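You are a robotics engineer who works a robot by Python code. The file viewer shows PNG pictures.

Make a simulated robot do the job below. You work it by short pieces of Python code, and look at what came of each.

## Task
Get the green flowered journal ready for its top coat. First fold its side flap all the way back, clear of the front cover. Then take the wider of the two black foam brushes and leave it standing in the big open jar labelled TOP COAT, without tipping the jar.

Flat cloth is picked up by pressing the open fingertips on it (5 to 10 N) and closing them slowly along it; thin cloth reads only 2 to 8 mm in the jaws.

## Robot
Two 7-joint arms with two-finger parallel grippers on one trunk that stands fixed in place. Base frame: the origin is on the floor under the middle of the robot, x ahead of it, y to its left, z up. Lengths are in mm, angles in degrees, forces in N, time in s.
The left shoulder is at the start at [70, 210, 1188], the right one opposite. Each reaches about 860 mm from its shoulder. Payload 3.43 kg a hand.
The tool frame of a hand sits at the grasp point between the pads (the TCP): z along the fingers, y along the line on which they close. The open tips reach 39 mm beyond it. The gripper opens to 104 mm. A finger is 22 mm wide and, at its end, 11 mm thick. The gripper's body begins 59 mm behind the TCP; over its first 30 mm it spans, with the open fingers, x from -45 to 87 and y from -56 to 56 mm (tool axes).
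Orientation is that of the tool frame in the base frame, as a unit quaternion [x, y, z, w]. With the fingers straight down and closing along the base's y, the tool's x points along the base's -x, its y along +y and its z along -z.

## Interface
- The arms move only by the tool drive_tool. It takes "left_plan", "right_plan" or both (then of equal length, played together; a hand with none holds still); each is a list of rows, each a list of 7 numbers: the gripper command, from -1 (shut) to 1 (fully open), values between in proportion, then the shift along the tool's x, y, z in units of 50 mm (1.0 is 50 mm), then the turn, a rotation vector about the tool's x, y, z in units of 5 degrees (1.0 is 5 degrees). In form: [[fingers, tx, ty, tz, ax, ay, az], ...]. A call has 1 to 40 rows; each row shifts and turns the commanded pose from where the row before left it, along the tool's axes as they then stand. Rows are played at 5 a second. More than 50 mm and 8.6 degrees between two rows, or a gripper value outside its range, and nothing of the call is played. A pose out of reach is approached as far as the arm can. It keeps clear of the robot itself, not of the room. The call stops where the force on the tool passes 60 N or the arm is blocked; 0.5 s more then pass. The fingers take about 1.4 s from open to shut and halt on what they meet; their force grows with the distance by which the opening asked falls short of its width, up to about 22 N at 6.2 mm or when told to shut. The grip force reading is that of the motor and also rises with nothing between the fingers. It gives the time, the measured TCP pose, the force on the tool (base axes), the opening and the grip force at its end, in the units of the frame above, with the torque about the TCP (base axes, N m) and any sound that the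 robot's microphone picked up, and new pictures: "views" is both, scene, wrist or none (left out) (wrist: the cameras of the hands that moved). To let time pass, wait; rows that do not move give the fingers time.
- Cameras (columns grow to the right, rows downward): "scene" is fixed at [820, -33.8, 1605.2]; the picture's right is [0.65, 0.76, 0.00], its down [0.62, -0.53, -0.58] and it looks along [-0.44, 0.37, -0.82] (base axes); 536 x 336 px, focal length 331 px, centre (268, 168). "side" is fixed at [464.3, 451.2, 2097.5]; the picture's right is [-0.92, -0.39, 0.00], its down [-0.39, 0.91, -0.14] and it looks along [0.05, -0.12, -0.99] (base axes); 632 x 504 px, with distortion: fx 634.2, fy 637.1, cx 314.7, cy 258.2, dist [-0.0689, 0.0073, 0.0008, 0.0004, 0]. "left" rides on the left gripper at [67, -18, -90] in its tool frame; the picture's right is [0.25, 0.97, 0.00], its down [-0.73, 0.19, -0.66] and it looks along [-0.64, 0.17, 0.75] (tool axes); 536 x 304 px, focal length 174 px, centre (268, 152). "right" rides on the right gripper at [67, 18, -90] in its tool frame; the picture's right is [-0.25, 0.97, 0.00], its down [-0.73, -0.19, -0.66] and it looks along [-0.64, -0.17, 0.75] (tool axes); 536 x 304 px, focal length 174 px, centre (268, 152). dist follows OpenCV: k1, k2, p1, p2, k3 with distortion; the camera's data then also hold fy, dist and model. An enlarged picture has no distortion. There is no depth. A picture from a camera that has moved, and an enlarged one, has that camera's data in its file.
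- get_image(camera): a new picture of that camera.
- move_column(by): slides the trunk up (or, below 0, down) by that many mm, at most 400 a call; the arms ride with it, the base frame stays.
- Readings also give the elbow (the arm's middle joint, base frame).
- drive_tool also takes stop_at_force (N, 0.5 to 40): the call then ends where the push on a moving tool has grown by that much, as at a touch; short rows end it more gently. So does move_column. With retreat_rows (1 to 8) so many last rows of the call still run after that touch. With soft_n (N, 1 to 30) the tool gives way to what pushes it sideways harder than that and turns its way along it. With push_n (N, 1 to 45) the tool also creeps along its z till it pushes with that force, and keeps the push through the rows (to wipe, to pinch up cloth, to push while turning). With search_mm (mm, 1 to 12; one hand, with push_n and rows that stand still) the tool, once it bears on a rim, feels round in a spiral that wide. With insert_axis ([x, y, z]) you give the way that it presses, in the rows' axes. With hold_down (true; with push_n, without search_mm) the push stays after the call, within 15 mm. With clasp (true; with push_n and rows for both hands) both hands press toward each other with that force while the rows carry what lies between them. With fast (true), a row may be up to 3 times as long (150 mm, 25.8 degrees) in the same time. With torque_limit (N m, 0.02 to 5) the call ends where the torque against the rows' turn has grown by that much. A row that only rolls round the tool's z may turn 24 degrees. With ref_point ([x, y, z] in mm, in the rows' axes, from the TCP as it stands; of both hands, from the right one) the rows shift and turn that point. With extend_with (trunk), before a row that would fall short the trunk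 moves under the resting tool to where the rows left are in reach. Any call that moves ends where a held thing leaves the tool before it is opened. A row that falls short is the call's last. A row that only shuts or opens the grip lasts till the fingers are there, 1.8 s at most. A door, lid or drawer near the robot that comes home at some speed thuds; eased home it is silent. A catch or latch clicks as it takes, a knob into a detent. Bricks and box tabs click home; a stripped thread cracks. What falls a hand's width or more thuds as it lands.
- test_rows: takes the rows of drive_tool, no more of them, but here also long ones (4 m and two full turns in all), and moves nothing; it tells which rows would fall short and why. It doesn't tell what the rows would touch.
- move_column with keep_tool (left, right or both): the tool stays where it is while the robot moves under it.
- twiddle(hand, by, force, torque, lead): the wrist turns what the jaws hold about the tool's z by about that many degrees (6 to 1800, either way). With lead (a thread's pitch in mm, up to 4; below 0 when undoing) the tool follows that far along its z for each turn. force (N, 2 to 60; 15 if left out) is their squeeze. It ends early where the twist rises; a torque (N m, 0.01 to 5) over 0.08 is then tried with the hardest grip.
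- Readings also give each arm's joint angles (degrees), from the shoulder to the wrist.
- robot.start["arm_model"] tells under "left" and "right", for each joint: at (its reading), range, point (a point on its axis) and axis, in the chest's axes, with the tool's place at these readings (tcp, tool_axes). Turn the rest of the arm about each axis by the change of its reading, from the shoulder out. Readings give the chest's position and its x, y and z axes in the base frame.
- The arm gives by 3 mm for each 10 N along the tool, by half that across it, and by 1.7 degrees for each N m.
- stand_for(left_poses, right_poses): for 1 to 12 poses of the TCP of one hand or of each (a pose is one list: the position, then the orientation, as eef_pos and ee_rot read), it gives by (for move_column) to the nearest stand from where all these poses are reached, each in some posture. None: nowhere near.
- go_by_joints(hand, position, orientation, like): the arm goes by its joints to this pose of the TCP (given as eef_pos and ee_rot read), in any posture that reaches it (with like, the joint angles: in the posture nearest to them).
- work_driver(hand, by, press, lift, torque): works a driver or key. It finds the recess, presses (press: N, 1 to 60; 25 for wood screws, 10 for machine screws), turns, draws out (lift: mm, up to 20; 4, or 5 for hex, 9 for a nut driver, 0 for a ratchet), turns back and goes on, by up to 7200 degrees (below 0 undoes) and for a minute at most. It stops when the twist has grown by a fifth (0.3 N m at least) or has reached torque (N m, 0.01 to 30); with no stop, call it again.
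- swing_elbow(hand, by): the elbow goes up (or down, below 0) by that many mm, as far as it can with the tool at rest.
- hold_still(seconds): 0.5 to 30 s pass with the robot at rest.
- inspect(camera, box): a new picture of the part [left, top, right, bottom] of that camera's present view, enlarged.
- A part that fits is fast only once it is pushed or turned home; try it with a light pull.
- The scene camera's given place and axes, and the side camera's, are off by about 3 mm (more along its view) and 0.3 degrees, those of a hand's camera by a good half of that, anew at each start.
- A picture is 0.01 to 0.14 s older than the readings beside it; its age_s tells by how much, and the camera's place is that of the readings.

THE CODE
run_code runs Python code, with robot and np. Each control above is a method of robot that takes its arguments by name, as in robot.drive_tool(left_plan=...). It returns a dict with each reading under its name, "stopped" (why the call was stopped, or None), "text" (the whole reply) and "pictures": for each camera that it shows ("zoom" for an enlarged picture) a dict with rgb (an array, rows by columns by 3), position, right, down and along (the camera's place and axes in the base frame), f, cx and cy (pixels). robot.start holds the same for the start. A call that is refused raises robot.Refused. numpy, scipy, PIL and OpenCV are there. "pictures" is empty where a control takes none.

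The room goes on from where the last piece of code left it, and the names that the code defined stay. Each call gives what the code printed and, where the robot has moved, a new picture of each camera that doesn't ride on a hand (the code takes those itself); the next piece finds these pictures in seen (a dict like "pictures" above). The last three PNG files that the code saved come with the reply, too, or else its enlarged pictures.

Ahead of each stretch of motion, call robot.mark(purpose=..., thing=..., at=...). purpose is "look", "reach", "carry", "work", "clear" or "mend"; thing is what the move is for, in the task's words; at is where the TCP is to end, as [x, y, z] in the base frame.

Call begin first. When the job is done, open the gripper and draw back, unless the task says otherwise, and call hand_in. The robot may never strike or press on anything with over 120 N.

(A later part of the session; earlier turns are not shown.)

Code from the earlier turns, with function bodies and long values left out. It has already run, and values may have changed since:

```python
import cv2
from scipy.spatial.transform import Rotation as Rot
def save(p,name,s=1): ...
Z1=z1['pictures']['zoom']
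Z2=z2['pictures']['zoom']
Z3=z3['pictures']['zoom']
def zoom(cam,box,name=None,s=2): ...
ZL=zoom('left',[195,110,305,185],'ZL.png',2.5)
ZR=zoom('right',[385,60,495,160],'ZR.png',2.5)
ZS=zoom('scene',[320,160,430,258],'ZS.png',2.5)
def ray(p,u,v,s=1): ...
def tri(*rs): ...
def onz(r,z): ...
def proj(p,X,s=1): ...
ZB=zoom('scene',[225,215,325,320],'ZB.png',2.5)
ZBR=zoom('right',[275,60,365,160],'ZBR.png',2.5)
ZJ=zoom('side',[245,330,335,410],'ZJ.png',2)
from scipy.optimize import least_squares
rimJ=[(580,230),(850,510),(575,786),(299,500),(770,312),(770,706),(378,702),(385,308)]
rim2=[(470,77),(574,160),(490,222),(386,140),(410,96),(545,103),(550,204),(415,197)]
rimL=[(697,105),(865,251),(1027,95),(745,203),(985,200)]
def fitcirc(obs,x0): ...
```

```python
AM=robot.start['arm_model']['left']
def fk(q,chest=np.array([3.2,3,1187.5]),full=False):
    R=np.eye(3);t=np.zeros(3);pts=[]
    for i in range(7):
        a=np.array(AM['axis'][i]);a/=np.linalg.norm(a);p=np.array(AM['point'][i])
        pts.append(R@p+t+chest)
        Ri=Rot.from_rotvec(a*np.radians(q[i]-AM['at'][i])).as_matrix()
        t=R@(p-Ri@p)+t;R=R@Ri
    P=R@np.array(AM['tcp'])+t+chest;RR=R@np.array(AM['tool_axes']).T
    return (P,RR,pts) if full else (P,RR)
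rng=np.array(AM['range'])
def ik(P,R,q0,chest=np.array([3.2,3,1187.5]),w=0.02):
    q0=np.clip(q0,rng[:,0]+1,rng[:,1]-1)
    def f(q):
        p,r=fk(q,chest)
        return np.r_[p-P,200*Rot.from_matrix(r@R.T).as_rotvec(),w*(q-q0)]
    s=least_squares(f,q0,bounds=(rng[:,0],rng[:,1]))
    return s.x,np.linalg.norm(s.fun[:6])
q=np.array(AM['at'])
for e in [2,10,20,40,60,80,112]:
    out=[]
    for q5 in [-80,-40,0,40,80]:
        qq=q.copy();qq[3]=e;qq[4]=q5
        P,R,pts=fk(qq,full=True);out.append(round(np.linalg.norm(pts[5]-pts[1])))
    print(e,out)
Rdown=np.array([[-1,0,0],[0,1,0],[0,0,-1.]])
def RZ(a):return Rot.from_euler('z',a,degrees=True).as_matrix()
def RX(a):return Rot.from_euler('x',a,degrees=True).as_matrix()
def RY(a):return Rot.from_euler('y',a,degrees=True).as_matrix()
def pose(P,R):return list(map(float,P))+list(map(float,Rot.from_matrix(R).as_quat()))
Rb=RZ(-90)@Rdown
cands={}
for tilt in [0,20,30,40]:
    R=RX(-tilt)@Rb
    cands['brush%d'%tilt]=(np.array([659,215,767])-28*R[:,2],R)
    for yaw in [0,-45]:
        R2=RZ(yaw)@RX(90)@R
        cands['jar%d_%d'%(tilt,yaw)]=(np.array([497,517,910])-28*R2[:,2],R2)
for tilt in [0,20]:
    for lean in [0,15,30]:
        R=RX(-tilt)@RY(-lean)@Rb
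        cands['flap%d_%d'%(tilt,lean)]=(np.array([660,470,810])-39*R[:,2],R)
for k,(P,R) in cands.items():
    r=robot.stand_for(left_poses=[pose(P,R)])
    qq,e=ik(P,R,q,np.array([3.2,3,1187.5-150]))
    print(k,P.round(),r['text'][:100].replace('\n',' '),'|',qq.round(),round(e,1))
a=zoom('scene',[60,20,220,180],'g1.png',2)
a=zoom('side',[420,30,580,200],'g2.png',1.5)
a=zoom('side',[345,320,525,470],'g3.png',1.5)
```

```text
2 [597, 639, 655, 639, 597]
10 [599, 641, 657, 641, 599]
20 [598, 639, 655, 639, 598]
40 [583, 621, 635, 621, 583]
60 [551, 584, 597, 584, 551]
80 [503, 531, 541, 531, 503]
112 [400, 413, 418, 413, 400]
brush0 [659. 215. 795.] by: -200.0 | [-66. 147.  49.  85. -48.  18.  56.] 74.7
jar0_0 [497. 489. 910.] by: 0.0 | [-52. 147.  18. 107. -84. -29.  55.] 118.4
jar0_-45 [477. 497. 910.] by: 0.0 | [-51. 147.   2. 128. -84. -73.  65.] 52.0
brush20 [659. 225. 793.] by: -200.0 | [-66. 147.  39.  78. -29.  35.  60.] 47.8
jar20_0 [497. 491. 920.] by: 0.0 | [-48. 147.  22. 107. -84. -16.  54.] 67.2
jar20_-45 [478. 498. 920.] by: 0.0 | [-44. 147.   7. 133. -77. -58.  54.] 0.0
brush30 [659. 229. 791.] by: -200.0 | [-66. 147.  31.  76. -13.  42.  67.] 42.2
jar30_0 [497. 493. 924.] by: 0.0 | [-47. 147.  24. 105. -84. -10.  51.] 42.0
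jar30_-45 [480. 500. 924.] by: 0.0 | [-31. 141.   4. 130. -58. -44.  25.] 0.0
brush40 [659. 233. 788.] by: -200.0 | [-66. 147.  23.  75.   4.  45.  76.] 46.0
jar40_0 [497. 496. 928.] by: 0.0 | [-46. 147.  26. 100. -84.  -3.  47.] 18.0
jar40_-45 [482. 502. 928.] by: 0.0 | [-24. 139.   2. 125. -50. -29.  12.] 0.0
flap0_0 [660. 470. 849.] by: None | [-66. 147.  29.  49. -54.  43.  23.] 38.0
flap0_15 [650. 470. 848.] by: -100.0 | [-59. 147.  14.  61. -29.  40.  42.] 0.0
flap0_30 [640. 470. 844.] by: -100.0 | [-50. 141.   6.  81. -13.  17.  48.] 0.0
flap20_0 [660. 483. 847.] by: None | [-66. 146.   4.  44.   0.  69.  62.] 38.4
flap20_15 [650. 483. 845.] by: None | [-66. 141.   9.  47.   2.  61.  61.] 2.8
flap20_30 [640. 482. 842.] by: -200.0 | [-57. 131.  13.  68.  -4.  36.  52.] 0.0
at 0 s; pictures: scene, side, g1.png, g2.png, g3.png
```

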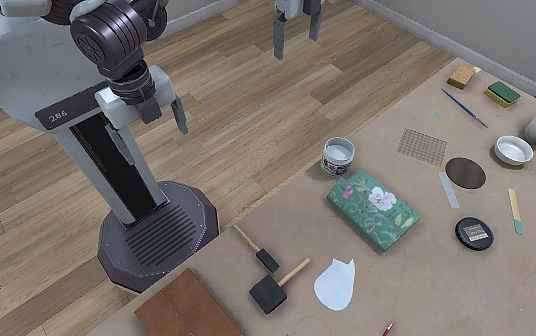

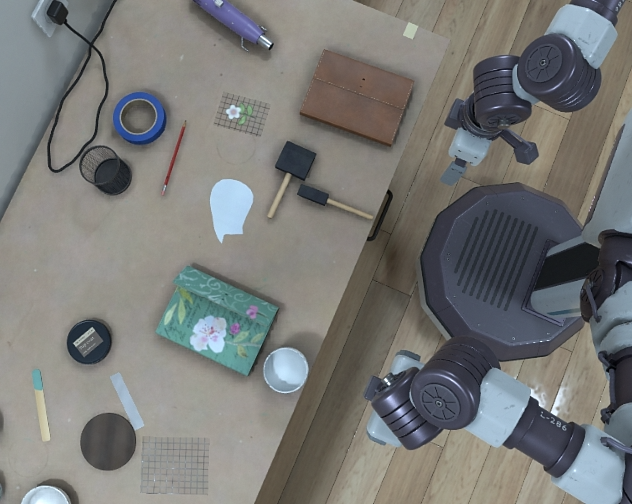

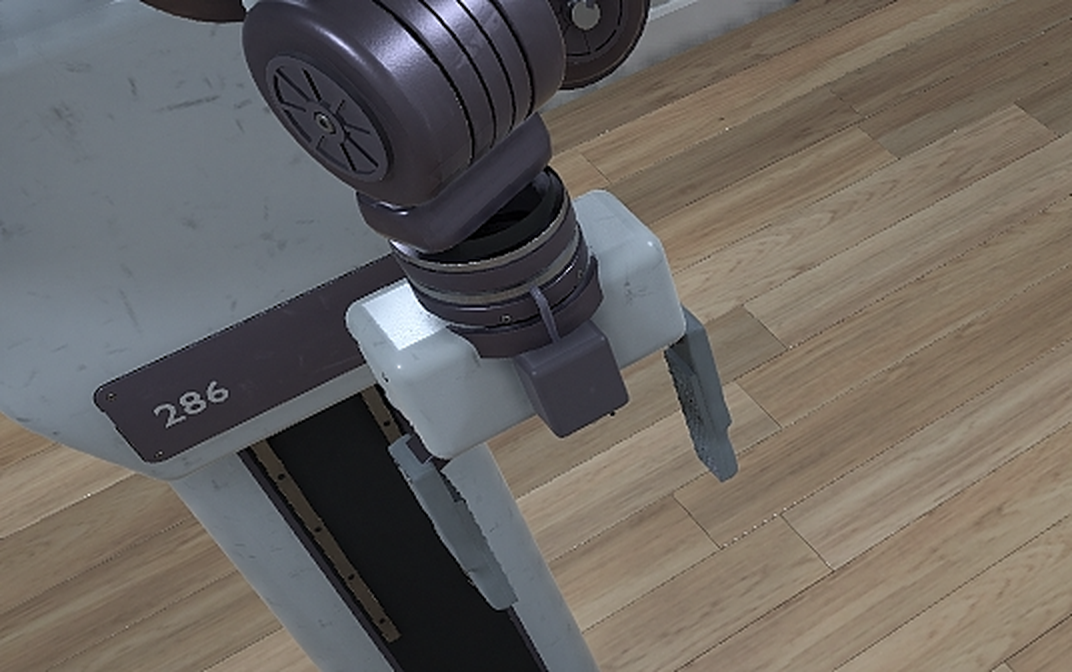

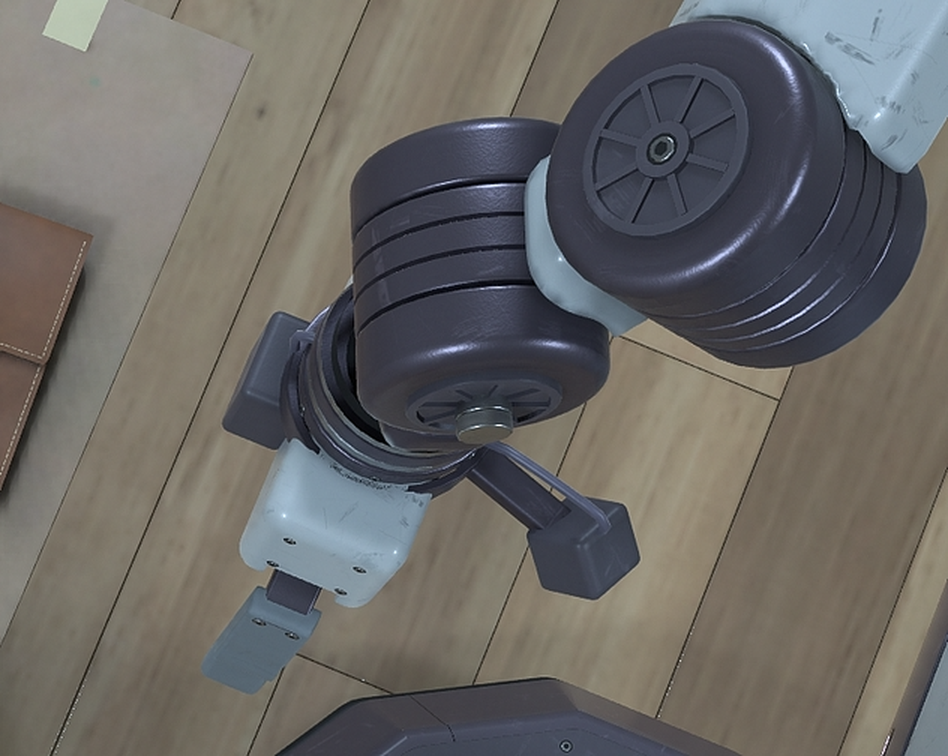

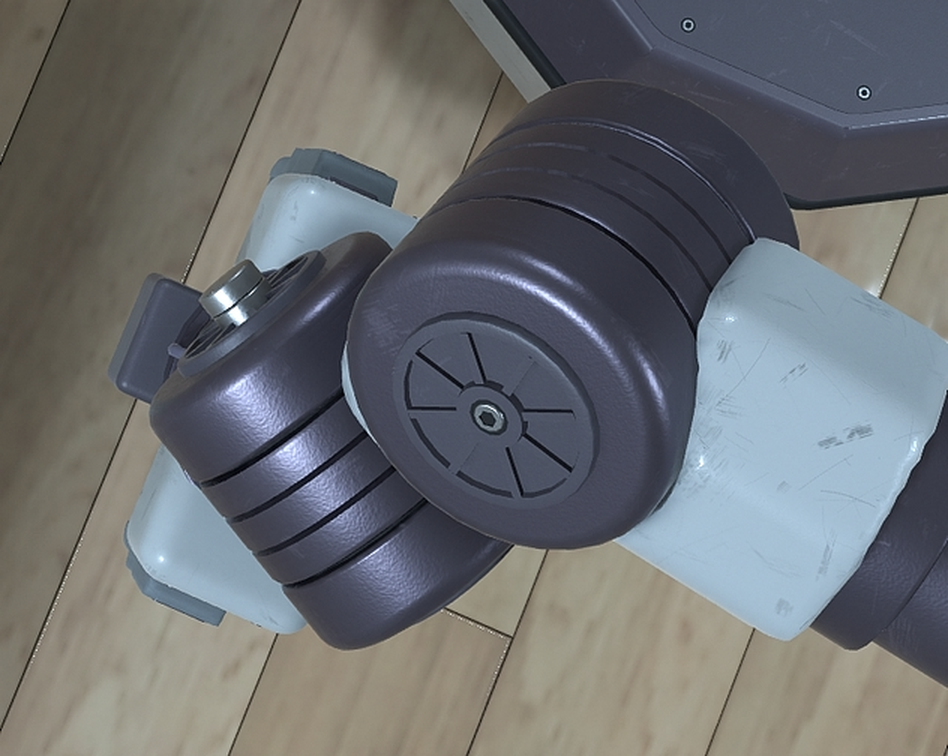

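```python
import time
AX=[np.array(a)/np.linalg.norm(a) for a in AM['axis']];PT=[np.array(p) for p in AM['point']];AT=np.array(AM['at'])
def rod(a,t):
    K=np.array([[0,-a[2],a[1]],[a[2],0,-a[0]],[-a[1],a[0],0]]);return np.eye(3)+np.sin(t)*K+(1-np.cos(t))*K@K
CH=np.array(robot.start['chest axes']).T
def fkj(q,dz=0):
    c=np.array([3.2,3,1187.5+dz]);R=CH.copy();t=c.copy();pts=[];ax=[]
    for i in range(7):
        pts.append(R@PT[i]+t);ax.append(R@AX[i])
        Ri=rod(AX[i],np.radians(q[i]-AT[i]));t=R@(PT[i]-Ri@PT[i])+t;R=R@Ri
    P=R@np.array(AM['tcp'])+t;RR=R@np.array(AM['tool_axes']).T
    J=np.array([np.r_[np.cross(a,P-p),200*a] for a,p in zip(ax,pts)]).T*np.pi/180
    return P,RR,pts,J
mid=rng.mean(1);half=(rng[:,1]-rng[:,0])/2
def ik2(P,R,q0,dz,w=0.002,wm=0.5):
    q0=np.clip(q0,rng[:,0]+1,rng[:,1]-1)
    def f(q):
        p,r,_,_=fkj(q,dz)
        return np.r_[p-P,200*Rot.from_matrix(r@R.T).as_rotvec(),w*(q-q0),wm*((q-mid)/half)**3]
    def j(q):
        return np.vstack([fkj(q,dz)[3],w*np.eye(7),np.diag(wm*3*((q-mid)/half)**2/half)])
    s=least_squares(f,q0,j,bounds=(rng[:,0],rng[:,1]),max_nfev=80)
    return s.x,np.linalg.norm(s.fun[:6])
t0=time.time()
seeds=[AT,[110,30,-90,60,0,40,0],[110,30,90,60,0,40,0],[60,30,0,60,0,40,0]]
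for dz in [-200,-300,-400]:
    print('dz',dz)
    for k in ['flap0_15','flap20_30','brush0','brush30','jar30_0','jar30_-45']:
        P,R=cands[k]
        for s in seeds:
            qq,e=ik2(P,R,np.array(s,float),dz)
            if e<8: print('  ',k,qq.round(),round(e,1),'elbow',fkj(qq,dz)[2][3].round())
print(time.time()-t0)
```

```text
dz -200
   flap0_15 [-56. 147.  20.  56. -42.  43.  33.] 0.0 elbow [ 339.  395. 1132.]
   flap0_15 [ 114.   36. -131.   42.  -70.   31.    9.] 0.0 elbow [ 353.  400. 1093.]
   flap0_15 [117.  16. 133.  49.  59.  37. 108.] 0.0 elbow [ 378.  331. 1119.]
   flap0_15 [ 113.   36. -129.   41.  -72.   30.    7.] 0.0 elbow [ 354.  399. 1090.]
   flap20_30 [-51. 130.  19.  68. -16.  39.  46.] 0.0 elbow [ 271.  476. 1114.]
   flap20_30 [ 108.   57. -108.   57.  -61.   26.   14.] 0.0 elbow [ 278.  493. 1047.]
   flap20_30 [118.  28. 138.  54.  67.  22. 106.] 0.0 elbow [ 349.  394. 1111.]
   flap20_30 [ 106.   57. -103.   56.  -63.   25.   12.] 0.0 elbow [ 280.  492. 1042.]
   brush0 [ 110.    8. -141.   46.  -67.   47.   39.] 0.0 elbow [ 412.  237. 1085.]
   brush0 [112.  -7. 145.  50.  59.  49. 133.] 0.0 elbow [ 409.  187. 1096.]
   brush0 [ 109.    7. -140.   45.  -68.   46.   39.] 0.0 elbow [ 412.  237. 1084.]
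   brush30 [ 105.   23. -128.   45.  -56.   59.   36.] 0.0 elbow [ 399.  329. 1054.]
   brush30 [ 104.   23. -128.   44.  -57.   59.   35.] 0.0 elbow [ 400.  328. 1053.]
   jar30_0 [ 77. -23.  50. 102.  68.   9. 101.] 0.0 elbow [402.  93. 933.]
   jar30_0 [ 76. -22.  48. 102.  70.   9. 102.] 0.0 elbow [402.  96. 928.]
   jar30_-45 [-22. 135.  11. 129. -67. -37.  19.] 0.0 elbow [ 193.  455. 1215.]
   jar30_-45 [128. -16. 114. 130.  33. -35.  27.] 0.0 elbow [ 354.  139. 1191.]
   jar30_-45 [-22. 135.  11. 129. -67. -37.  19.] 0.0 elbow [ 193.  455. 1215.]
dz -300
   flap0_15 [ 121.   26. -147.   27.  -76.   50.    1.] 6.7 elbow [ 364.  352. 1032.]
   flap0_15 [127.  21. 146.  43.  51.  59. 105.] 0.0 elbow [ 346.  353. 1061.]
   flap0_15 [ 121.   26. -147.   27.  -76.   50.    1.] 6.7 elbow [ 364.  352. 1032.]
   flap20_30 [-43. 134.  20.  62. -28.  49.  43.] 0.0 elbow [ 263.  458. 1055.]
   flap20_30 [ 124.   49. -123.   48.  -66.   39.   13.] 0.0 elbow [ 288.  462. 1014.]
   flap20_30 [129.  31. 145.  49.  65.  39. 110.] 0.0 elbow [ 316.  406. 1055.]
   flap20_30 [ 123.   49. -121.   47.  -68.   38.   12.] 0.0 elbow [ 290.  462. 1012.]
   brush0 [ 116.    2. -147.   36.  -78.   59.   27.] 6.9 elbow [ 400.  209. 1023.]
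   brush0 [117.  -2. 147.  37.  77.  59. 151.] 6.7 elbow [ 399.  217. 1024.]
   brush0 [ 116.    2. -147.   36.  -78.   59.   27.] 6.9 elbow [ 400.  209. 1023.]
   brush30 [ 116.   20. -140.   45.  -51.   72.   43.] 0.0 elbow [ 386.  314. 1016.]
   brush30 [ 116.   20. -140.   44.  -52.   72.   42.] 0.0 elbow [ 386.  313. 1016.]
   jar30_0 [ 93. -23.  53.  97.  67.  19.  93.] 0.0 elbow [405.  94. 923.]
   jar30_0 [ 92. -22.  52.  96.  69.  18.  94.] 0.0 elbow [407.  97. 919.]
   jar30_-45 [ -8. 138.  14. 123. -69. -21.   7.] 0.0 elbow [ 137.  444. 1148.]
   jar30_-45 [133. -21.  99. 124.  45. -18.  24.] 0.0 elbow [ 323.  113. 1119.]
   jar30_-45 [ -8. 138.  14. 123. -69. -21.   7.] 0.0 elbow [ 137.  444. 1148.]
dz -400
   flap20_30 [-38. 142.  11.  51. -19.  65.  53.] 0.0 elbow [268. 423. 994.]
   flap20_30 [ 131.   35. -147.   29.  -65.   65.   13.] 3.2 elbow [313. 400. 966.]
   flap20_30 [ 131.   35. -147.   29.  -65.   65.   13.] 3.2 elbow [313. 400. 966.]
   jar30_0 [111. -22.  63.  86.  62.  32.  88.] 0.0 elbow [382. 100. 920.]
   jar30_0 [109. -22.  60.  85.  65.  30.  90.] 0.0 elbow [386. 104. 915.]
   jar30_-45 [ -2. 142.  19. 111. -71.  -7.  -5.] 0.0 elbow [ 107.  423. 1071.]
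   jar30_-45 [136. -21.  87. 112.  55.  -3.  28.] 0.0 elbow [ 304.  108. 1036.]
   jar30_-45 [ -2. 142.  19. 111. -71.  -7.  -5.] 0.0 elbow [ 107.  423. 1071.]
1.8575501441955566
at 0 s; pictures: none, as the robot has not moved
```

```python
from scipy.spatial.transform import Slerp
def follow(q,wps,dz,n=10):
    P0,R0_,_,_=fkj(q,dz);emax=0;Q=[q]
    for P,R in wps:
        sl=Slerp([0,1],Rot.from_matrix([R0_,R]))
        for t in np.linspace(0,1,n+1)[1:]:
            q,e=ik2(P0+(P-P0)*t,sl(t).as_matrix(),q,dz,w=0.02);emax=max(emax,e);Q.append(q)
        P0,R0_=P,R
    return q,emax,np.array(Q)
for dz in [-170]:
  for side in [-90,90]:
    for tilt in [20,30,40,50]:
        R=RX(-tilt)@RZ(side)@Rdown;P=np.array([659,215,767])-28*R[:,2]
        qg,e=ik2(P,R,np.array([105,23,-128,45,-56,59,36 if side<0 else -140.]),dz)
        print('side',side,'tilt',tilt,qg.round(),round(e,1))
        for yaw in [0,-30,-60,-90,-120]:
            R2=RZ(yaw)@RX(90)@R
            q2,e2,Q=follow(qg,[(P+[0,0,80],R),(np.array([497,517,1015])-28*R2[:,2],R2),(np.array([497,517,910])-28*R2[:,2],R2)],dz,8)
            print('     yaw',yaw,q2.round(),round(e2,1),'elbow',fkj(q2,dz)[2][3].round(),'maxstep',np.abs(np.diff(Q,axis=0)).max().round())
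```

```text
side -90 tilt 20 [ 103.   20. -128.   46.  -60.   50.   35.] 0.0
     yaw 0 [ 130.   37. -147.   97.  -84.  -16.   42.] 112.1 elbow [ 313.  408. 1187.] maxstep 12.0
     yaw -30 [ 138.   53. -147.  121.  -84.  -43.   27.] 56.3 elbow [ 240.  484. 1170.] maxstep 14.0
     yaw -60 [ 127.   90. -117.  134.  -66.  -59.  -33.] 0.0 elbow [ 100.  565. 1023.] maxstep 22.0
     yaw -90 [ 121.  110. -109.  121.  -34.  -14.  -88.] 0.0 elbow [ -4. 554. 961.] maxstep 27.0
     yaw -120 [ 116.  103. -106.   95.  -36.   32. -109.] 0.0 elbow [ 29. 563. 988.] maxstep 25.0
side -90 tilt 30 [ 101.   24. -126.   44.  -56.   56.   34.] 0.0
     yaw 0 [ 132.   37. -147.   98.  -84.  -10.   42.] 92.4 elbow [ 303.  411. 1197.] maxstep 12.0
     yaw -30 [ 141.   50. -147.  119.  -84.  -31.   27.] 37.0 elbow [ 241.  472. 1188.] maxstep 12.0
     yaw -60 [ 138.   84. -122.  130.  -79.  -44.  -23.] 0.0 elbow [ 122.  561. 1051.] maxstep 16.0
     yaw -90 [ 120.  103. -101.  118.  -51.  -12.  -80.] 0.0 elbow [ 28. 562. 986.] maxstep 24.0
     yaw -120 [ 118.   98. -101.   93.  -53.   27. -111.] 0.0 elbow [  55.  566. 1003.] maxstep 26.0
side -90 tilt 40 [  97.   26. -124.   41.  -49.   64.   35.] 0.0
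     yaw 0 [ 135.   38. -147.   97.  -84.   -4.   40.] 75.0 elbow [ 293.  417. 1204.] maxstep 12.0
     yaw -30 [ 144.   49. -147.  117.  -84.  -21.   25.] 21.5 elbow [ 236.  468. 1199.] maxstep 12.0
     yaw -60 [ 145.   80. -127.  124.  -82.  -30.  -23.] 0.0 elbow [ 134.  555. 1078.] maxstep 12.0
     yaw -90 [ 125.   96. -100.  114.  -67.   -8.  -74.] 0.0 elbow [  68.  566. 1010.] maxstep 21.0
     yaw -120 [ 128.   92. -105.   90.  -68.   23. -113.] 0.0 elbow [  88.  566. 1022.] maxstep 26.0
side -90 tilt 50 [  93.   29. -122.   38.  -40.   73.   39.] 0.0
     yaw 0 [ 137.   40. -147.   95.  -84.    2.   36.] 61.4 elbow [ 282.  424. 1208.] maxstep 12.0
     yaw -30 [ 146.   50. -147.  111.  -82.  -11.   17.] 12.4 elbow [ 224.  473. 1203.] maxstep 12.0
     yaw -60 [ 148.   75. -130.  116.  -83.  -17.  -26.] 0.0 elbow [ 147.  546. 1106.] maxstep 12.0
     yaw -90 [ 137.   88. -110.  106.  -78.   -3.  -72.] 0.0 elbow [ 106.  564. 1042.] maxstep 18.0
     yaw -120 [ 140.   84. -117.   86.  -77.   21. -112.] 0.0 elbow [ 120.  561. 1056.] maxstep 24.0
side 90 tilt 20 [ 105.   20. -133.   50.  -53.   51. -138.] 0.0
     yaw 0 [ 130.   37. -147.   97.  -84.  -16. -138.] 112.1 elbow [ 313.  408. 1187.] maxstep 12.0
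     yaw -30 [ 138.   53. -147.  121.  -84.  -43. -153.] 56.2 elbow [ 240.  484. 1170.] maxstep 14.0
     yaw -60 [ 143.   70. -146.  137.  -84.  -64. -172.] 32.7 elbow [ 172.  539. 1110.] maxstep 16.0
     yaw -90 [ 139.   69. -147.  143.  -84.  -74. -172.] 119.1 elbow [ 184.  535. 1108.] maxstep 19.0
     yaw -120 [ 128.   64. -147.  144.  -84.  -88. -172.] 213.6 elbow [ 219.  522. 1103.] maxstep 33.0
side 90 tilt 30 [ 103.   25. -131.   48.  -47.   57. -138.] 0.0
     yaw 0 [ 132.   37. -147.   98.  -84.  -10. -138.] 92.4 elbow [ 303.  411. 1197.] maxstep 12.0
     yaw -30 [ 141.   50. -147.  119.  -84.  -31. -153.] 37.0 elbow [ 242.  472. 1188.] maxstep 12.0
     yaw -60 [ 148.   67. -146.  135.  -84.  -49. -172.] 41.8 elbow [ 175.  529. 1136.] maxstep 15.0
     yaw -90 [ 143.   66. -147.  143.  -84.  -60. -172.] 127.6 elbow [ 187.  527. 1132.] maxstep 17.0
     yaw -120 [ 133.   61. -147.  144.  -84.  -74. -172.] 218.7 elbow [ 225.  511. 1128.] maxstep 19.0
side 90 tilt 40 [  99.   28. -129.   46.  -38.   64. -135.] 0.0
     yaw 0 [ 135.   38. -147.   97.  -84.   -4. -140.] 75.0 elbow [ 293.  417. 1204.] maxstep 14.0
     yaw -30 [ 144.   49. -147.  117.  -84.  -21. -155.] 21.5 elbow [ 236.  468. 1199.] maxstep 12.0
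     yaw -60 [ 150.   62. -147.  131.  -83.  -36. -172.] 55.9 elbow [ 181.  517. 1161.] maxstep 15.0
     yaw -90 [ 147.   62. -147.  142.  -84.  -48. -172.] 138.3 elbow [ 191.  515. 1155.] maxstep 16.0
     yaw -120 [ 137.   56. -147.  144.  -84.  -61. -172.] 224.7 elbow [ 231.  497. 1155.] maxstep 20.0
side 90 tilt 50 [  94.   31. -126.   43.  -27.   71. -130.] 0.0
     yaw 0 [ 137.   40. -147.   95.  -84.    2. -144.] 61.4 elbow [ 282.  424. 1208.] maxstep 20.0
     yaw -30 [ 146.   50. -147.  111.  -82.  -11. -163.] 14.4 elbow [ 224.  473. 1203.] maxstep 15.0
     yaw -60 [ 151.   59. -147.  127.  -81.  -25. -172.] 73.5 elbow [ 188.  505. 1180.] maxstep 16.0
     yaw -90 [ 148.   58. -147.  140.  -84.  -39. -172.] 151.5 elbow [ 198.  503. 1175.] maxstep 18.0
     yaw -120 [ 140.   52. -147.  144.  -84.  -50. -172.] 231.8 elbow [ 238.  480. 1178.] maxstep 22.0
at 0 s; pictures: none, as the robot has not moved
```

```python
def Rflap(tilt,lean): return RX(-tilt)@RY(-lean)@Rb
def flap_pose(y,z,tilt,lean,x=665):
    R=Rflap(tilt,lean);return np.array([x,y,z])-R@np.array([-11,0,39]),R
def boxpts(x0,x1,y0,y1,z0,z1,n=6):
    return np.array(np.meshgrid(np.linspace(x0,x1,n),np.linspace(y0,y1,n),np.linspace(z0,z1,n))).reshape(3,-1).T
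BODY=np.vstack([boxpts(-45,87,-56,56,-89,-59),boxpts(-65,90,-65,65,-130,-89)])
JAR=np.array([497,517,847.])
def jar_clear(P,R):
    X=P+BODY@R.T
    dr=np.maximum(np.hypot(X[:,0]-JAR[0],X[:,1]-JAR[1])-46,0);dz=np.maximum(X[:,2]-JAR[2],0)
    return np.hypot(dr,dz).min().round(),X[:,2].min().round()
path=[(485,905,20,25,645),(470,830,20,25),(443,816,20,24),(422,828,20,22),(405,830,20,20),(385,825,20,18),(368,812,20,16),(355,795,20,14),(345,772,20,12)]
qq=np.array([100,57,-108,57,-61,26,14.])
for w in path:
    P,R=flap_pose(*w);qq,e=ik2(P,R,qq,-170,w=0.01)
    print(w,P.round(),qq.round(),round(e,1),jar_clear(P,R),fkj(qq,-170)[2][3].round())
P,R=flap_pose(*path[0]);Ppre=P+[0,0,170];Rpre=R
qpre,e=ik2(Ppre,Rpre,np.array([115,52,-118,57,-61,26,14.]),0,w=0.02);print(qpre.round(),e)
for t in np.linspace(0,1,11):
    p,r,pts,_=fkj(AT+(qpre-AT)*t);print(p.round(),r[:,2].round(2),pts[3].round())
```

```text
(485, 905, 20, 25, 645) [629. 507. 934.] [ 120.   46. -133.   38.  -65.   50.    7.] 0.0 (np.float64(101.0), np.float64(933.0)) [ 309.  449. 1132.]
(470, 830, 20, 25) [649. 492. 859.] [ 109.   48. -122.   42.  -59.   41.   11.] 0.0 (np.float64(43.0), np.float64(858.0)) [ 316.  458. 1087.]
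(443, 816, 20, 24) [649. 466. 846.] [ 108.   50. -117.   49.  -59.   35.   14.] 0.0 (np.float64(33.0), np.float64(845.0)) [ 312.  464. 1080.]
(422, 828, 20, 22) [650. 445. 858.] [ 109.   48. -117.   50.  -62.   35.   15.] 0.0 (np.float64(38.0), np.float64(860.0)) [ 319.  454. 1090.]
(405, 830, 20, 20) [652. 428. 861.] [ 110.   46. -117.   50.  -64.   36.   16.] 0.0 (np.float64(40.0), np.float64(865.0)) [ 327.  445. 1095.]
(385, 825, 20, 18) [653. 408. 856.] [ 109.   44. -118.   51.  -64.   36.   19.] 0.0 (np.float64(43.0), np.float64(863.0)) [ 334.  436. 1096.]
(368, 812, 20, 16) [654. 391. 843.] [ 108.   42. -118.   51.  -64.   36.   20.] 0.0 (np.float64(39.0), np.float64(852.0)) [ 343.  427. 1092.]
(355, 795, 20, 14) [656. 378. 827.] [ 106.   40. -119.   50.  -63.   37.   21.] 0.0 (np.float64(37.0), np.float64(838.0)) [ 352.  417. 1085.]
(345, 772, 20, 12) [657. 368. 804.] [ 104.   38. -120.   48.  -62.   39.   21.] 0.0 (np.float64(37.0), np.float64(818.0)) [ 362.  406. 1073.]
[ 121.   46. -134.   40.  -63.   50.    9.] 0.02743153499731252
[ 330.  468. 1158.] [ 0.  0. -1.] [  85.  457. 1444.]
[ 319.  515. 1138.] [ 0.14 -0.17 -0.97] [  44.  498. 1396.]
[ 317.  546. 1098.] [ 0.26 -0.33 -0.91] [  24.  530. 1338.]
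[ 329.  559. 1049.] [ 0.34 -0.46 -0.82] [  27.  552. 1278.]
[ 357.  554. 1000.] [ 0.38 -0.56 -0.74] [  52.  564. 1226.]
[398. 535. 961.] [ 0.38 -0.63 -0.68] [  94.  566. 1188.]
[446. 511. 939.] [ 0.35 -0.67 -0.66] [ 146.  558. 1171.]
[496. 491. 938.] [ 0.32 -0.66 -0.68] [ 201.  541. 1175.]
[547. 482. 962.] [ 0.31 -0.6  -0.73] [ 250.  517. 1202.]
[ 593.  488. 1015.] [ 0.34 -0.49 -0.8 ] [ 287.  487. 1246.]
[ 629.  507. 1104.] [ 0.42 -0.31 -0.85] [ 305.  451. 1304.]
at 0 s; pictures: none, as the robot has not moved
```

```python
def show(r):
    print('stopped:',r['stopped'],'| t',r['time_s'])
    for k in ['left_eef_pos','left_ee_rot','left_force','left_torque','left_finger_gap','left_grasp_force','left_joint angles','left_elbow','chest position']:
        if k in r: print(' ',k,r[k])
robot.mark(purpose='reach',thing='side flap of the green flowered journal',at=[649,492,859])
try:
    r=robot.go_by_joints(hand='left',position=[float(v) for v in Ppre],orientation=[float(v) for v in Rot.from_matrix(Rpre).as_quat()],like=[float(v) for v in qpre])
    print(r['text'])
except robot.Refused as e:
    print('refused',e)
```

```text
time_s: 5.6
left_eef_pos: [628.6, 507.0, 1103.3]
left_ee_rot: [0.653, 0.707, 0.03, 0.272]
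left_force: [1.1, 0.7, -0.4]
left_torque: [0.02, -0.01, 0.0]
left_finger_gap: 103.7
left_grasp_force: 0.0
left_joint angles: [122.0, 47.7, -132.0, 42.7, -64.4, 47.8, 9.5]
left_elbow: [298.3, 455.5, 1306.2]
right_eef_pos: [371.6, 66.1, 1142.1]
right_ee_rot: [-0.001, 1.0, 0.0, -0.001]
right_force: [-0.2, -0.2, -1.3]
right_torque: [0.05, -0.01, 0.0]
right_finger_gap: 104.0
right_grasp_force: 0.0
right_joint angles: [141.6, -1.2, -104.7, 105.8, -57.6, 44.9, -156.5]
right_elbow: [296.5, -173.2, 1460.6]
trunk travel left (down, up): [-683.0, 257.0]
chest position: [5.4, 2.8, 1187.9]
chest axes: [[1.0, 0.0, -0.0037], [0.0, 1.0, -0.0024], [0.0037, 0.0024, 1.0]]
at 6 s; pictures: scene, side
```

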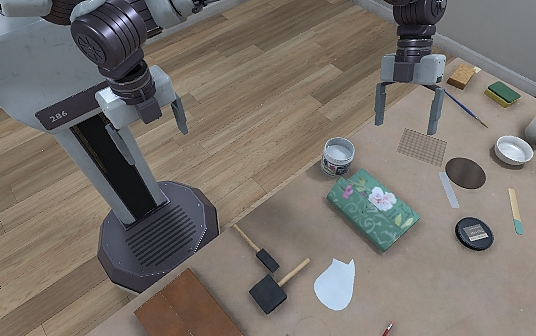

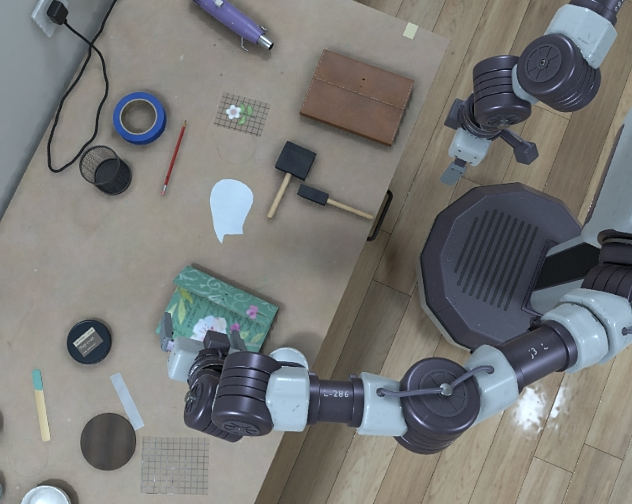

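```python
L1=robot.get_image(camera='left')['pictures']['left']
r=robot.move_column(by=-170);show(r)
L2=robot.get_image(camera='left')['pictures']['left'];save(L2,'L2.png',2.5)
R2_=robot.get_image(camera='right')['pictures']['right'];save(R2_,'R2.png',2.5)
for n,X in dict(tipn=[564.8,452.8,836.2],tipf=[774.7,447.7,839.3],flower=[669.7,508.7,785.5]).items(): print(n,proj(L2,X,2.5).round(),proj(R2_,X,2.5).round())
```

```text
stopped: None | t 8.3
  left_eef_pos [627.6, 506.1, 936.0]
  left_ee_rot [0.654, 0.706, 0.03, 0.271]
  left_force [-0.3, 0.1, -1.0]
  left_torque [0.02, 0.01, -0.04]
  left_finger_gap 103.7
  left_grasp_force 0.1
  left_joint angles [121.5, 47.3, -131.6, 41.4, -65.4, 48.1, 8.4]
  left_elbow [297.3, 454.5, 1135.1]
  chest position [3.0, 2.1, 1017.4]
tipn [386. 209.] [1340.  336.]
tipf [799. 247.] [1174.  517.]
flower [653.  37.] [1262.  386.]
at 8 s; pictures: scene, side, L2.png, R2.png
```

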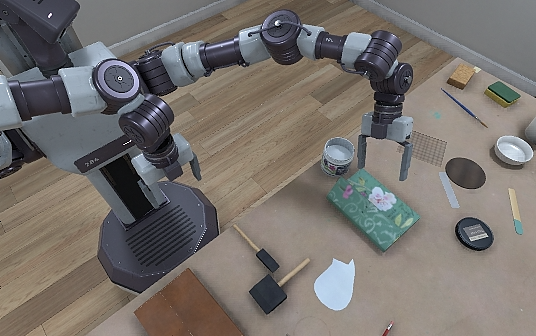

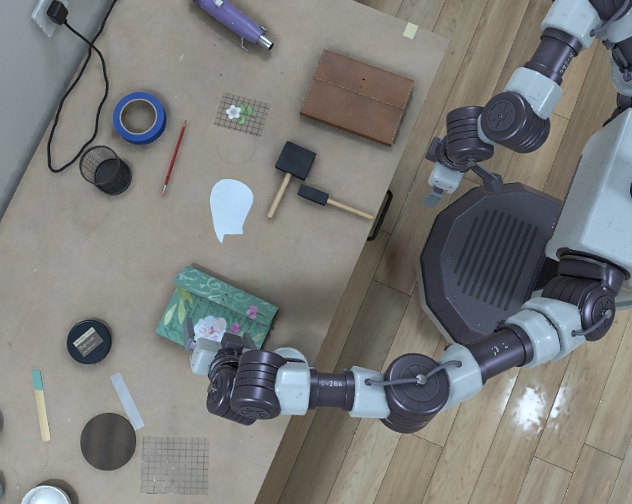

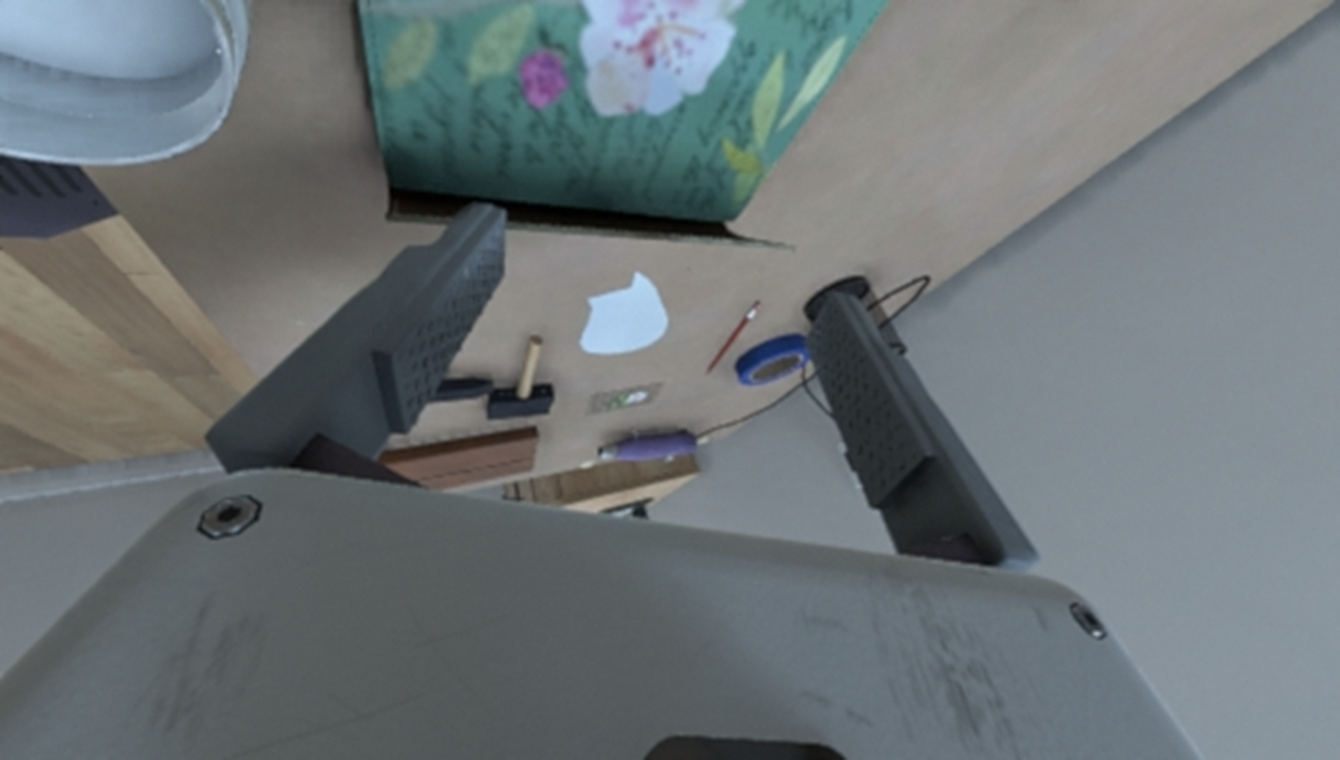

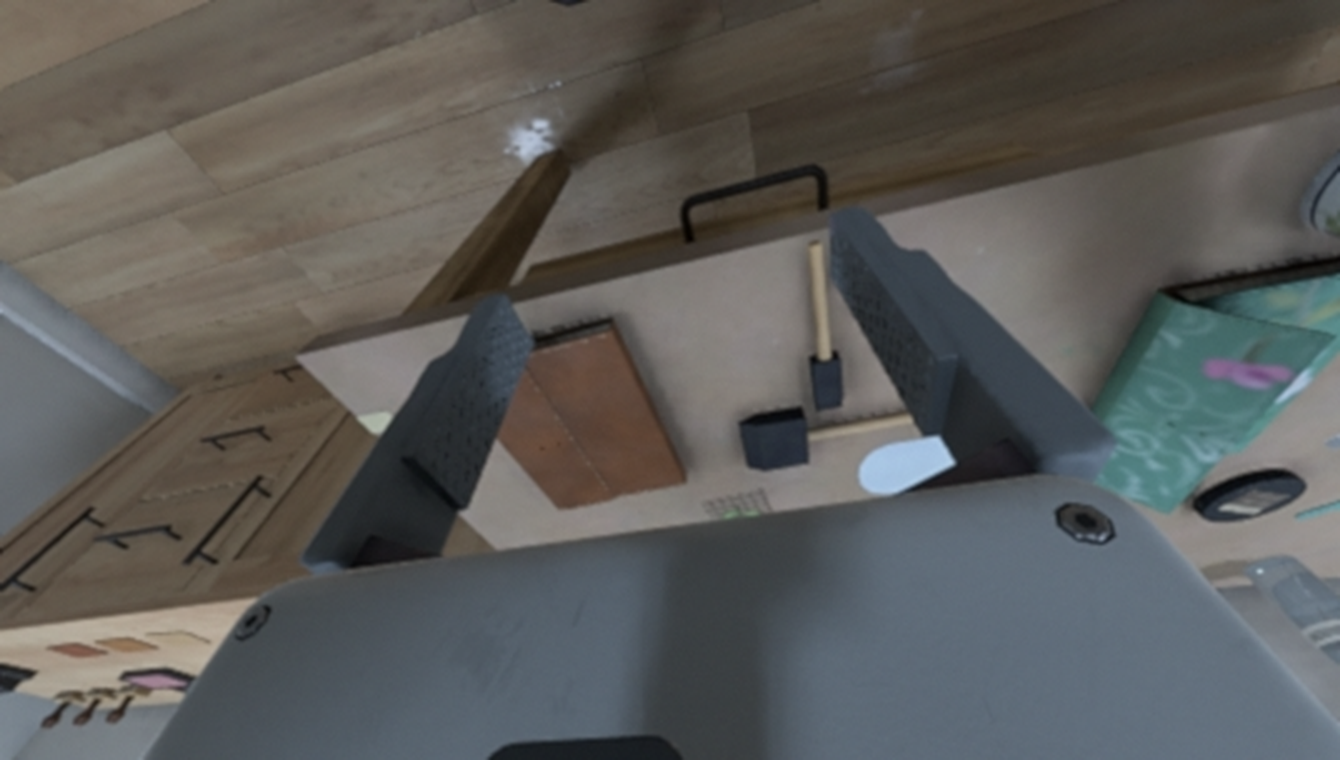

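```python
def cur(r): return np.array(r['left_eef_pos'],float),Rot.from_quat(r['left_ee_rot']).as_matrix()
def rows_from(P0,R0,poses,grips):
    rows=[]
    if np.isscalar(grips): grips=[grips]*len(poses)
    for (P,R),g in zip(poses,grips):
        t=R0.T@(P-P0)/50;a=np.degrees(Rot.from_matrix(R0.T@R).as_rotvec())/5
        rows.append([float(g)]+[float(v) for v in t]+[float(v) for v in a]);P0,R0=P,R
    return rows
def interp(P0,R0,wps,ns):
    out=[]
    for (P,R),n in zip(wps,ns):
        sl=Slerp([0,1],Rot.from_matrix([R0,R]))
        for t in np.linspace(0,1,n+1)[1:]: out.append((P0+(P-P0)*t,sl(t).as_matrix()))
        P0,R0=P,R
    return out
P0,R0c=cur(r)
Rg=RX(-30)@Rb;Pg=np.array([659,215,767])-28*Rg[:,2]
Rj=RZ(-90)@RX(90)@Rg;Pj=np.array([497,517,910])-28*Rj[:,2]
wps=[flap_pose(*w) for w in path[1:]]+[(Pg+[0,40,70],Rg),(Pg,Rg),(Pg+[0,0,80],Rg),(Pj+[0,0,110],Rj),(Pj,Rj)]
ps=interp(P0,R0c,wps,[2]+[1]*7+[3,2,2,12,3])
t=robot.test_rows(left_plan=rows_from(P0,R0c,ps,-1));print(t['text'])
```

```text
every row is in reach
at 8 s; pictures: scene, side
```

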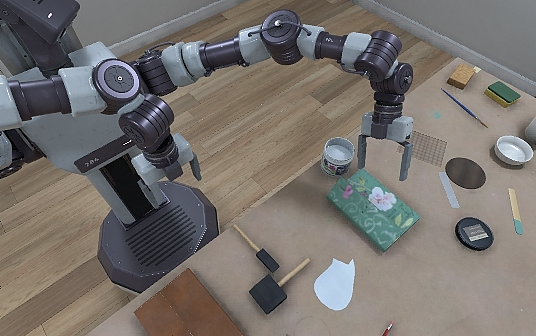

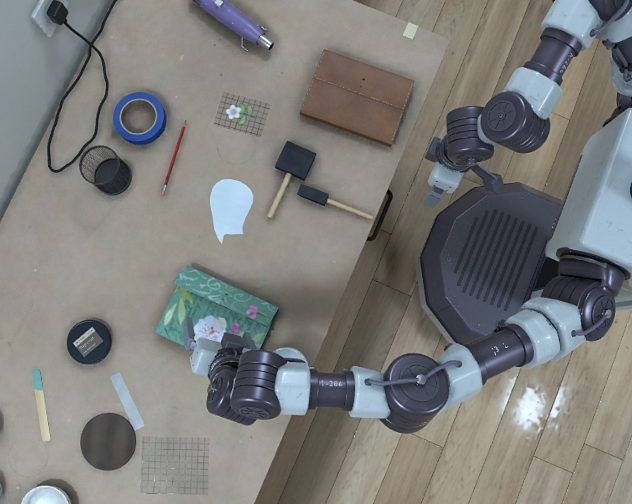

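```python
P0,R0c=cur(r)
ps=interp(P0,R0c,[flap_pose(472,835,20,25),flap_pose(464,823,20,25),flap_pose(453,817,20,24.5)],[7,1,1])
r=robot.drive_tool(left_plan=rows_from(P0,R0c,ps,-1));show(r)
print('target',ps[-1][0].round(1))
if r['stopped'] is None and np.linalg.norm(cur(r)[0]-ps[-1][0])<5:
    wps=[flap_pose(443,816,20,24),flap_pose(433,823,20,23),flap_pose(422,828,20,22),flap_pose(405,830,20,20),flap_pose(385,825,20,18)]
    robot.mark(purpose='work',thing='side flap of the green flowered journal',at=[float(v) for v in flap_pose(345,772,20,12)[0].round()])
    P0,R0c=cur(r)
    ps=interp(P0,R0c,wps,[1,1,1,2,2])
    r=robot.drive_tool(left_plan=rows_from(P0,R0c,ps,-1),stop_at_force=6);show(r)
L3=robot.get_image(camera='left')['pictures']['left'];save(L3,'L3.png',2)
ZS3=zoom('scene',[300,150,430,265],'ZS3.png',2.5)
ZR3=zoom('right',[400,90,536,220],'ZR3.png',2.5)
```

```text
stopped: None | t 11.0
  left_eef_pos [649.7, 475.2, 844.7]
  left_ee_rot [0.654, 0.707, 0.027, 0.269]
  left_force [-0.2, 0.3, -0.6]
  left_torque [-0.04, 0.01, -0.01]
  left_finger_gap 0.2
  left_grasp_force 21.4
  left_joint angles [109.0, 50.8, -119.1, 49.8, -57.4, 35.9, 14.7]
  left_elbow [304.4, 469.5, 1084.5]
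  chest position [3.2, 2.1, 1017.4]
target [648.8 475.5 846.6]
stopped: None | t 14.3
  left_eef_pos [652.2, 408.3, 855.7]
  left_ee_rot [0.669, 0.706, -0.011, 0.23]
  left_force [-0.1, 0.3, -0.4]
  left_torque [-0.01, -0.01, -0.02]
  left_finger_gap 0.2
  left_grasp_force 21.4
  left_joint angles [110.4, 45.0, -117.3, 53.5, -64.1, 34.4, 19.6]
  left_elbow [329.9, 440.4, 1097.1]
  chest position [3.5, 1.7, 1017.4]
at 14 s; pictures: scene, side, L3.png, ZS3.png, ZR3.png
```

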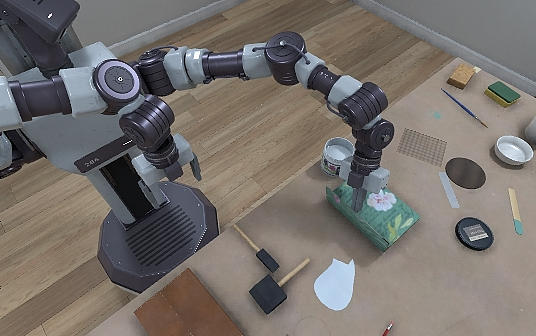

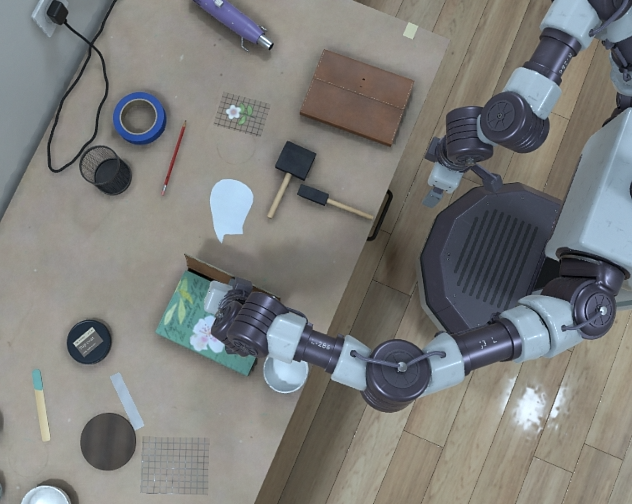

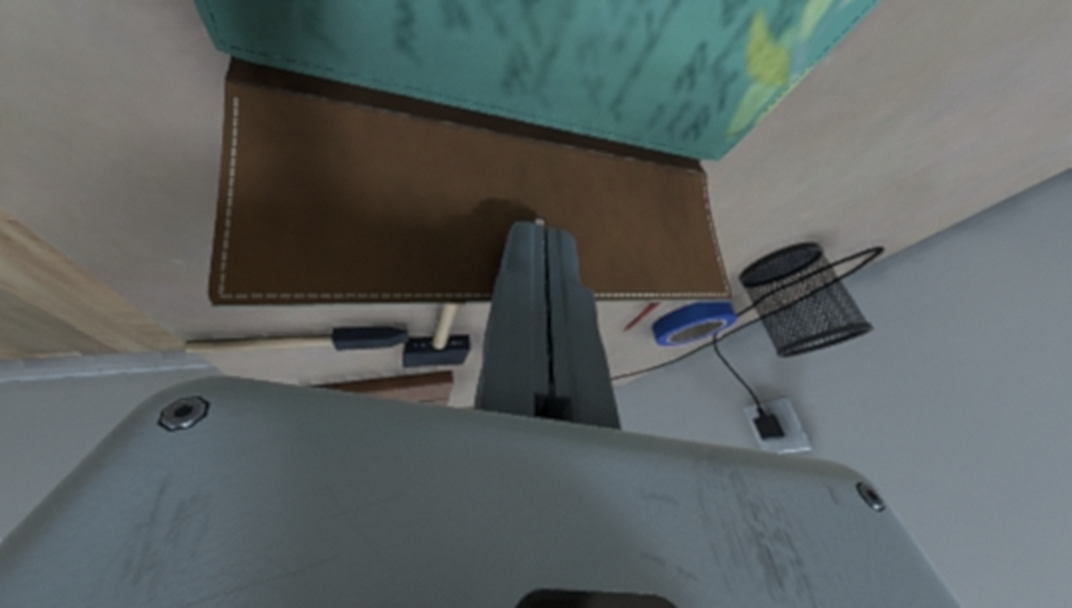

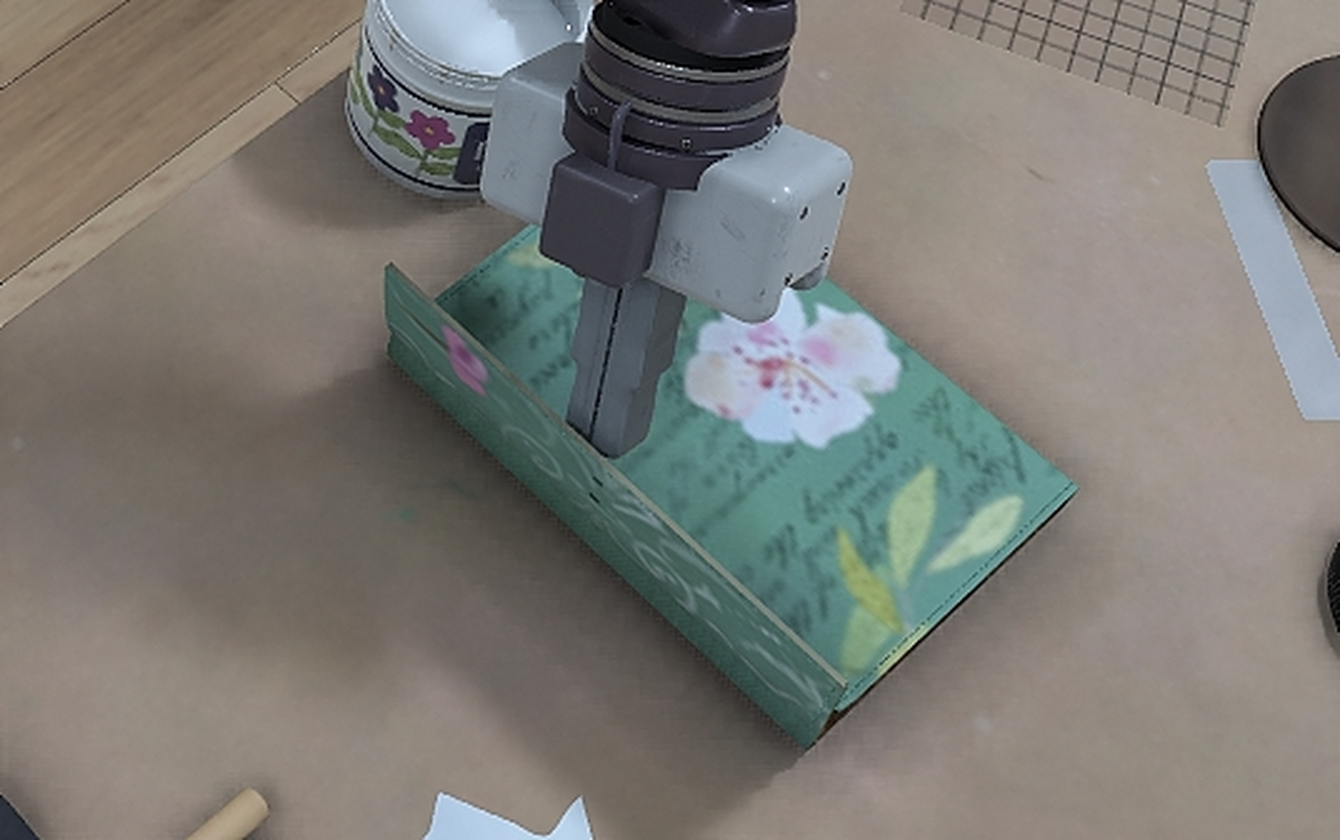

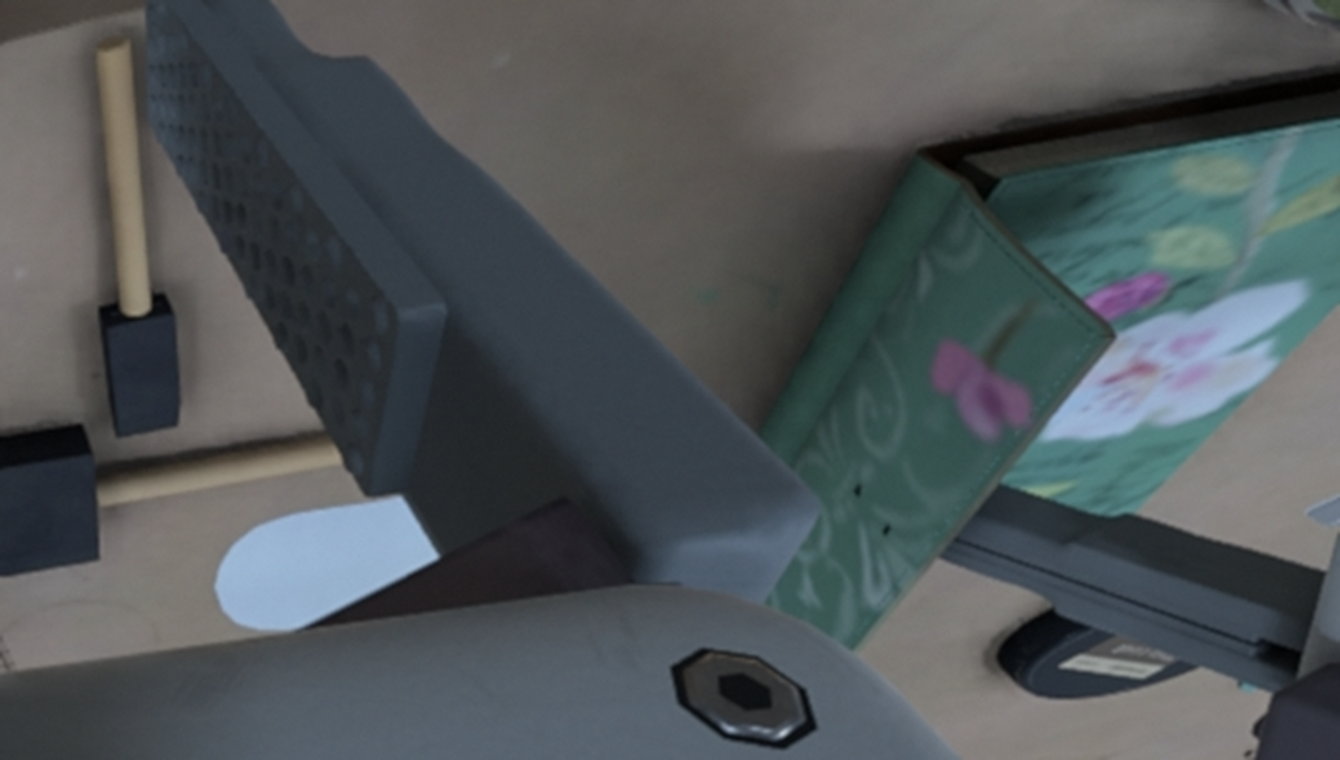

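```python
print('tip near',tri(ray(L3,209,303,2),ray(ZS3,390,263,2.5),ray(ZR3,1114,335,2.5)))
print('hinge near',tri(ray(L3,226,80,2),ray(ZS3,387,327,2.5),ray(ZR3,965,186,2.5)))
print('tip far',tri(ray(L3,733,299,2),ray(ZS3,846,686,2.5),ray(seen['side'],184,254)))
print('hinge far',tri(ray(L3,707,172,2),ray(ZS3,820,728,2.5)))
print('wall bottom',tri(ray(ZS3,388,352,2.5),ray(ZR3,920,152,2.5)))
print('cover edge near',tri(ray(L3,218,50,2),ray(ZR3,1002,180,2.5)))
print('spine far',onz(ray(ZS3,1078,489,2.5),781),onz(ray(ZS,1063,487,2.5),781))
```

```text
tip near (array([563.4, 389.9, 851.6]), [0.9, 2.5, 2.8])
hinge near (array([561.8, 406.5, 782.8]), [1.0, 3.2, 2.6])
tip far (array([772.9, 387.5, 852.8]), [2.4, 1.0, 2.5])
hinge far (array([772.7, 404.8, 783.8]), [1.0, 1.0])
wall bottom (array([562.4, 409.4, 762.3]), [2.6, 2.6])
cover edge near (array([563.5, 415.1, 781.4]), [0.2, 0.2])
spine far [777.4 557.  781. ] [777.3 557.3 781. ]
at 14 s; pictures: none, as the robot has not moved
```

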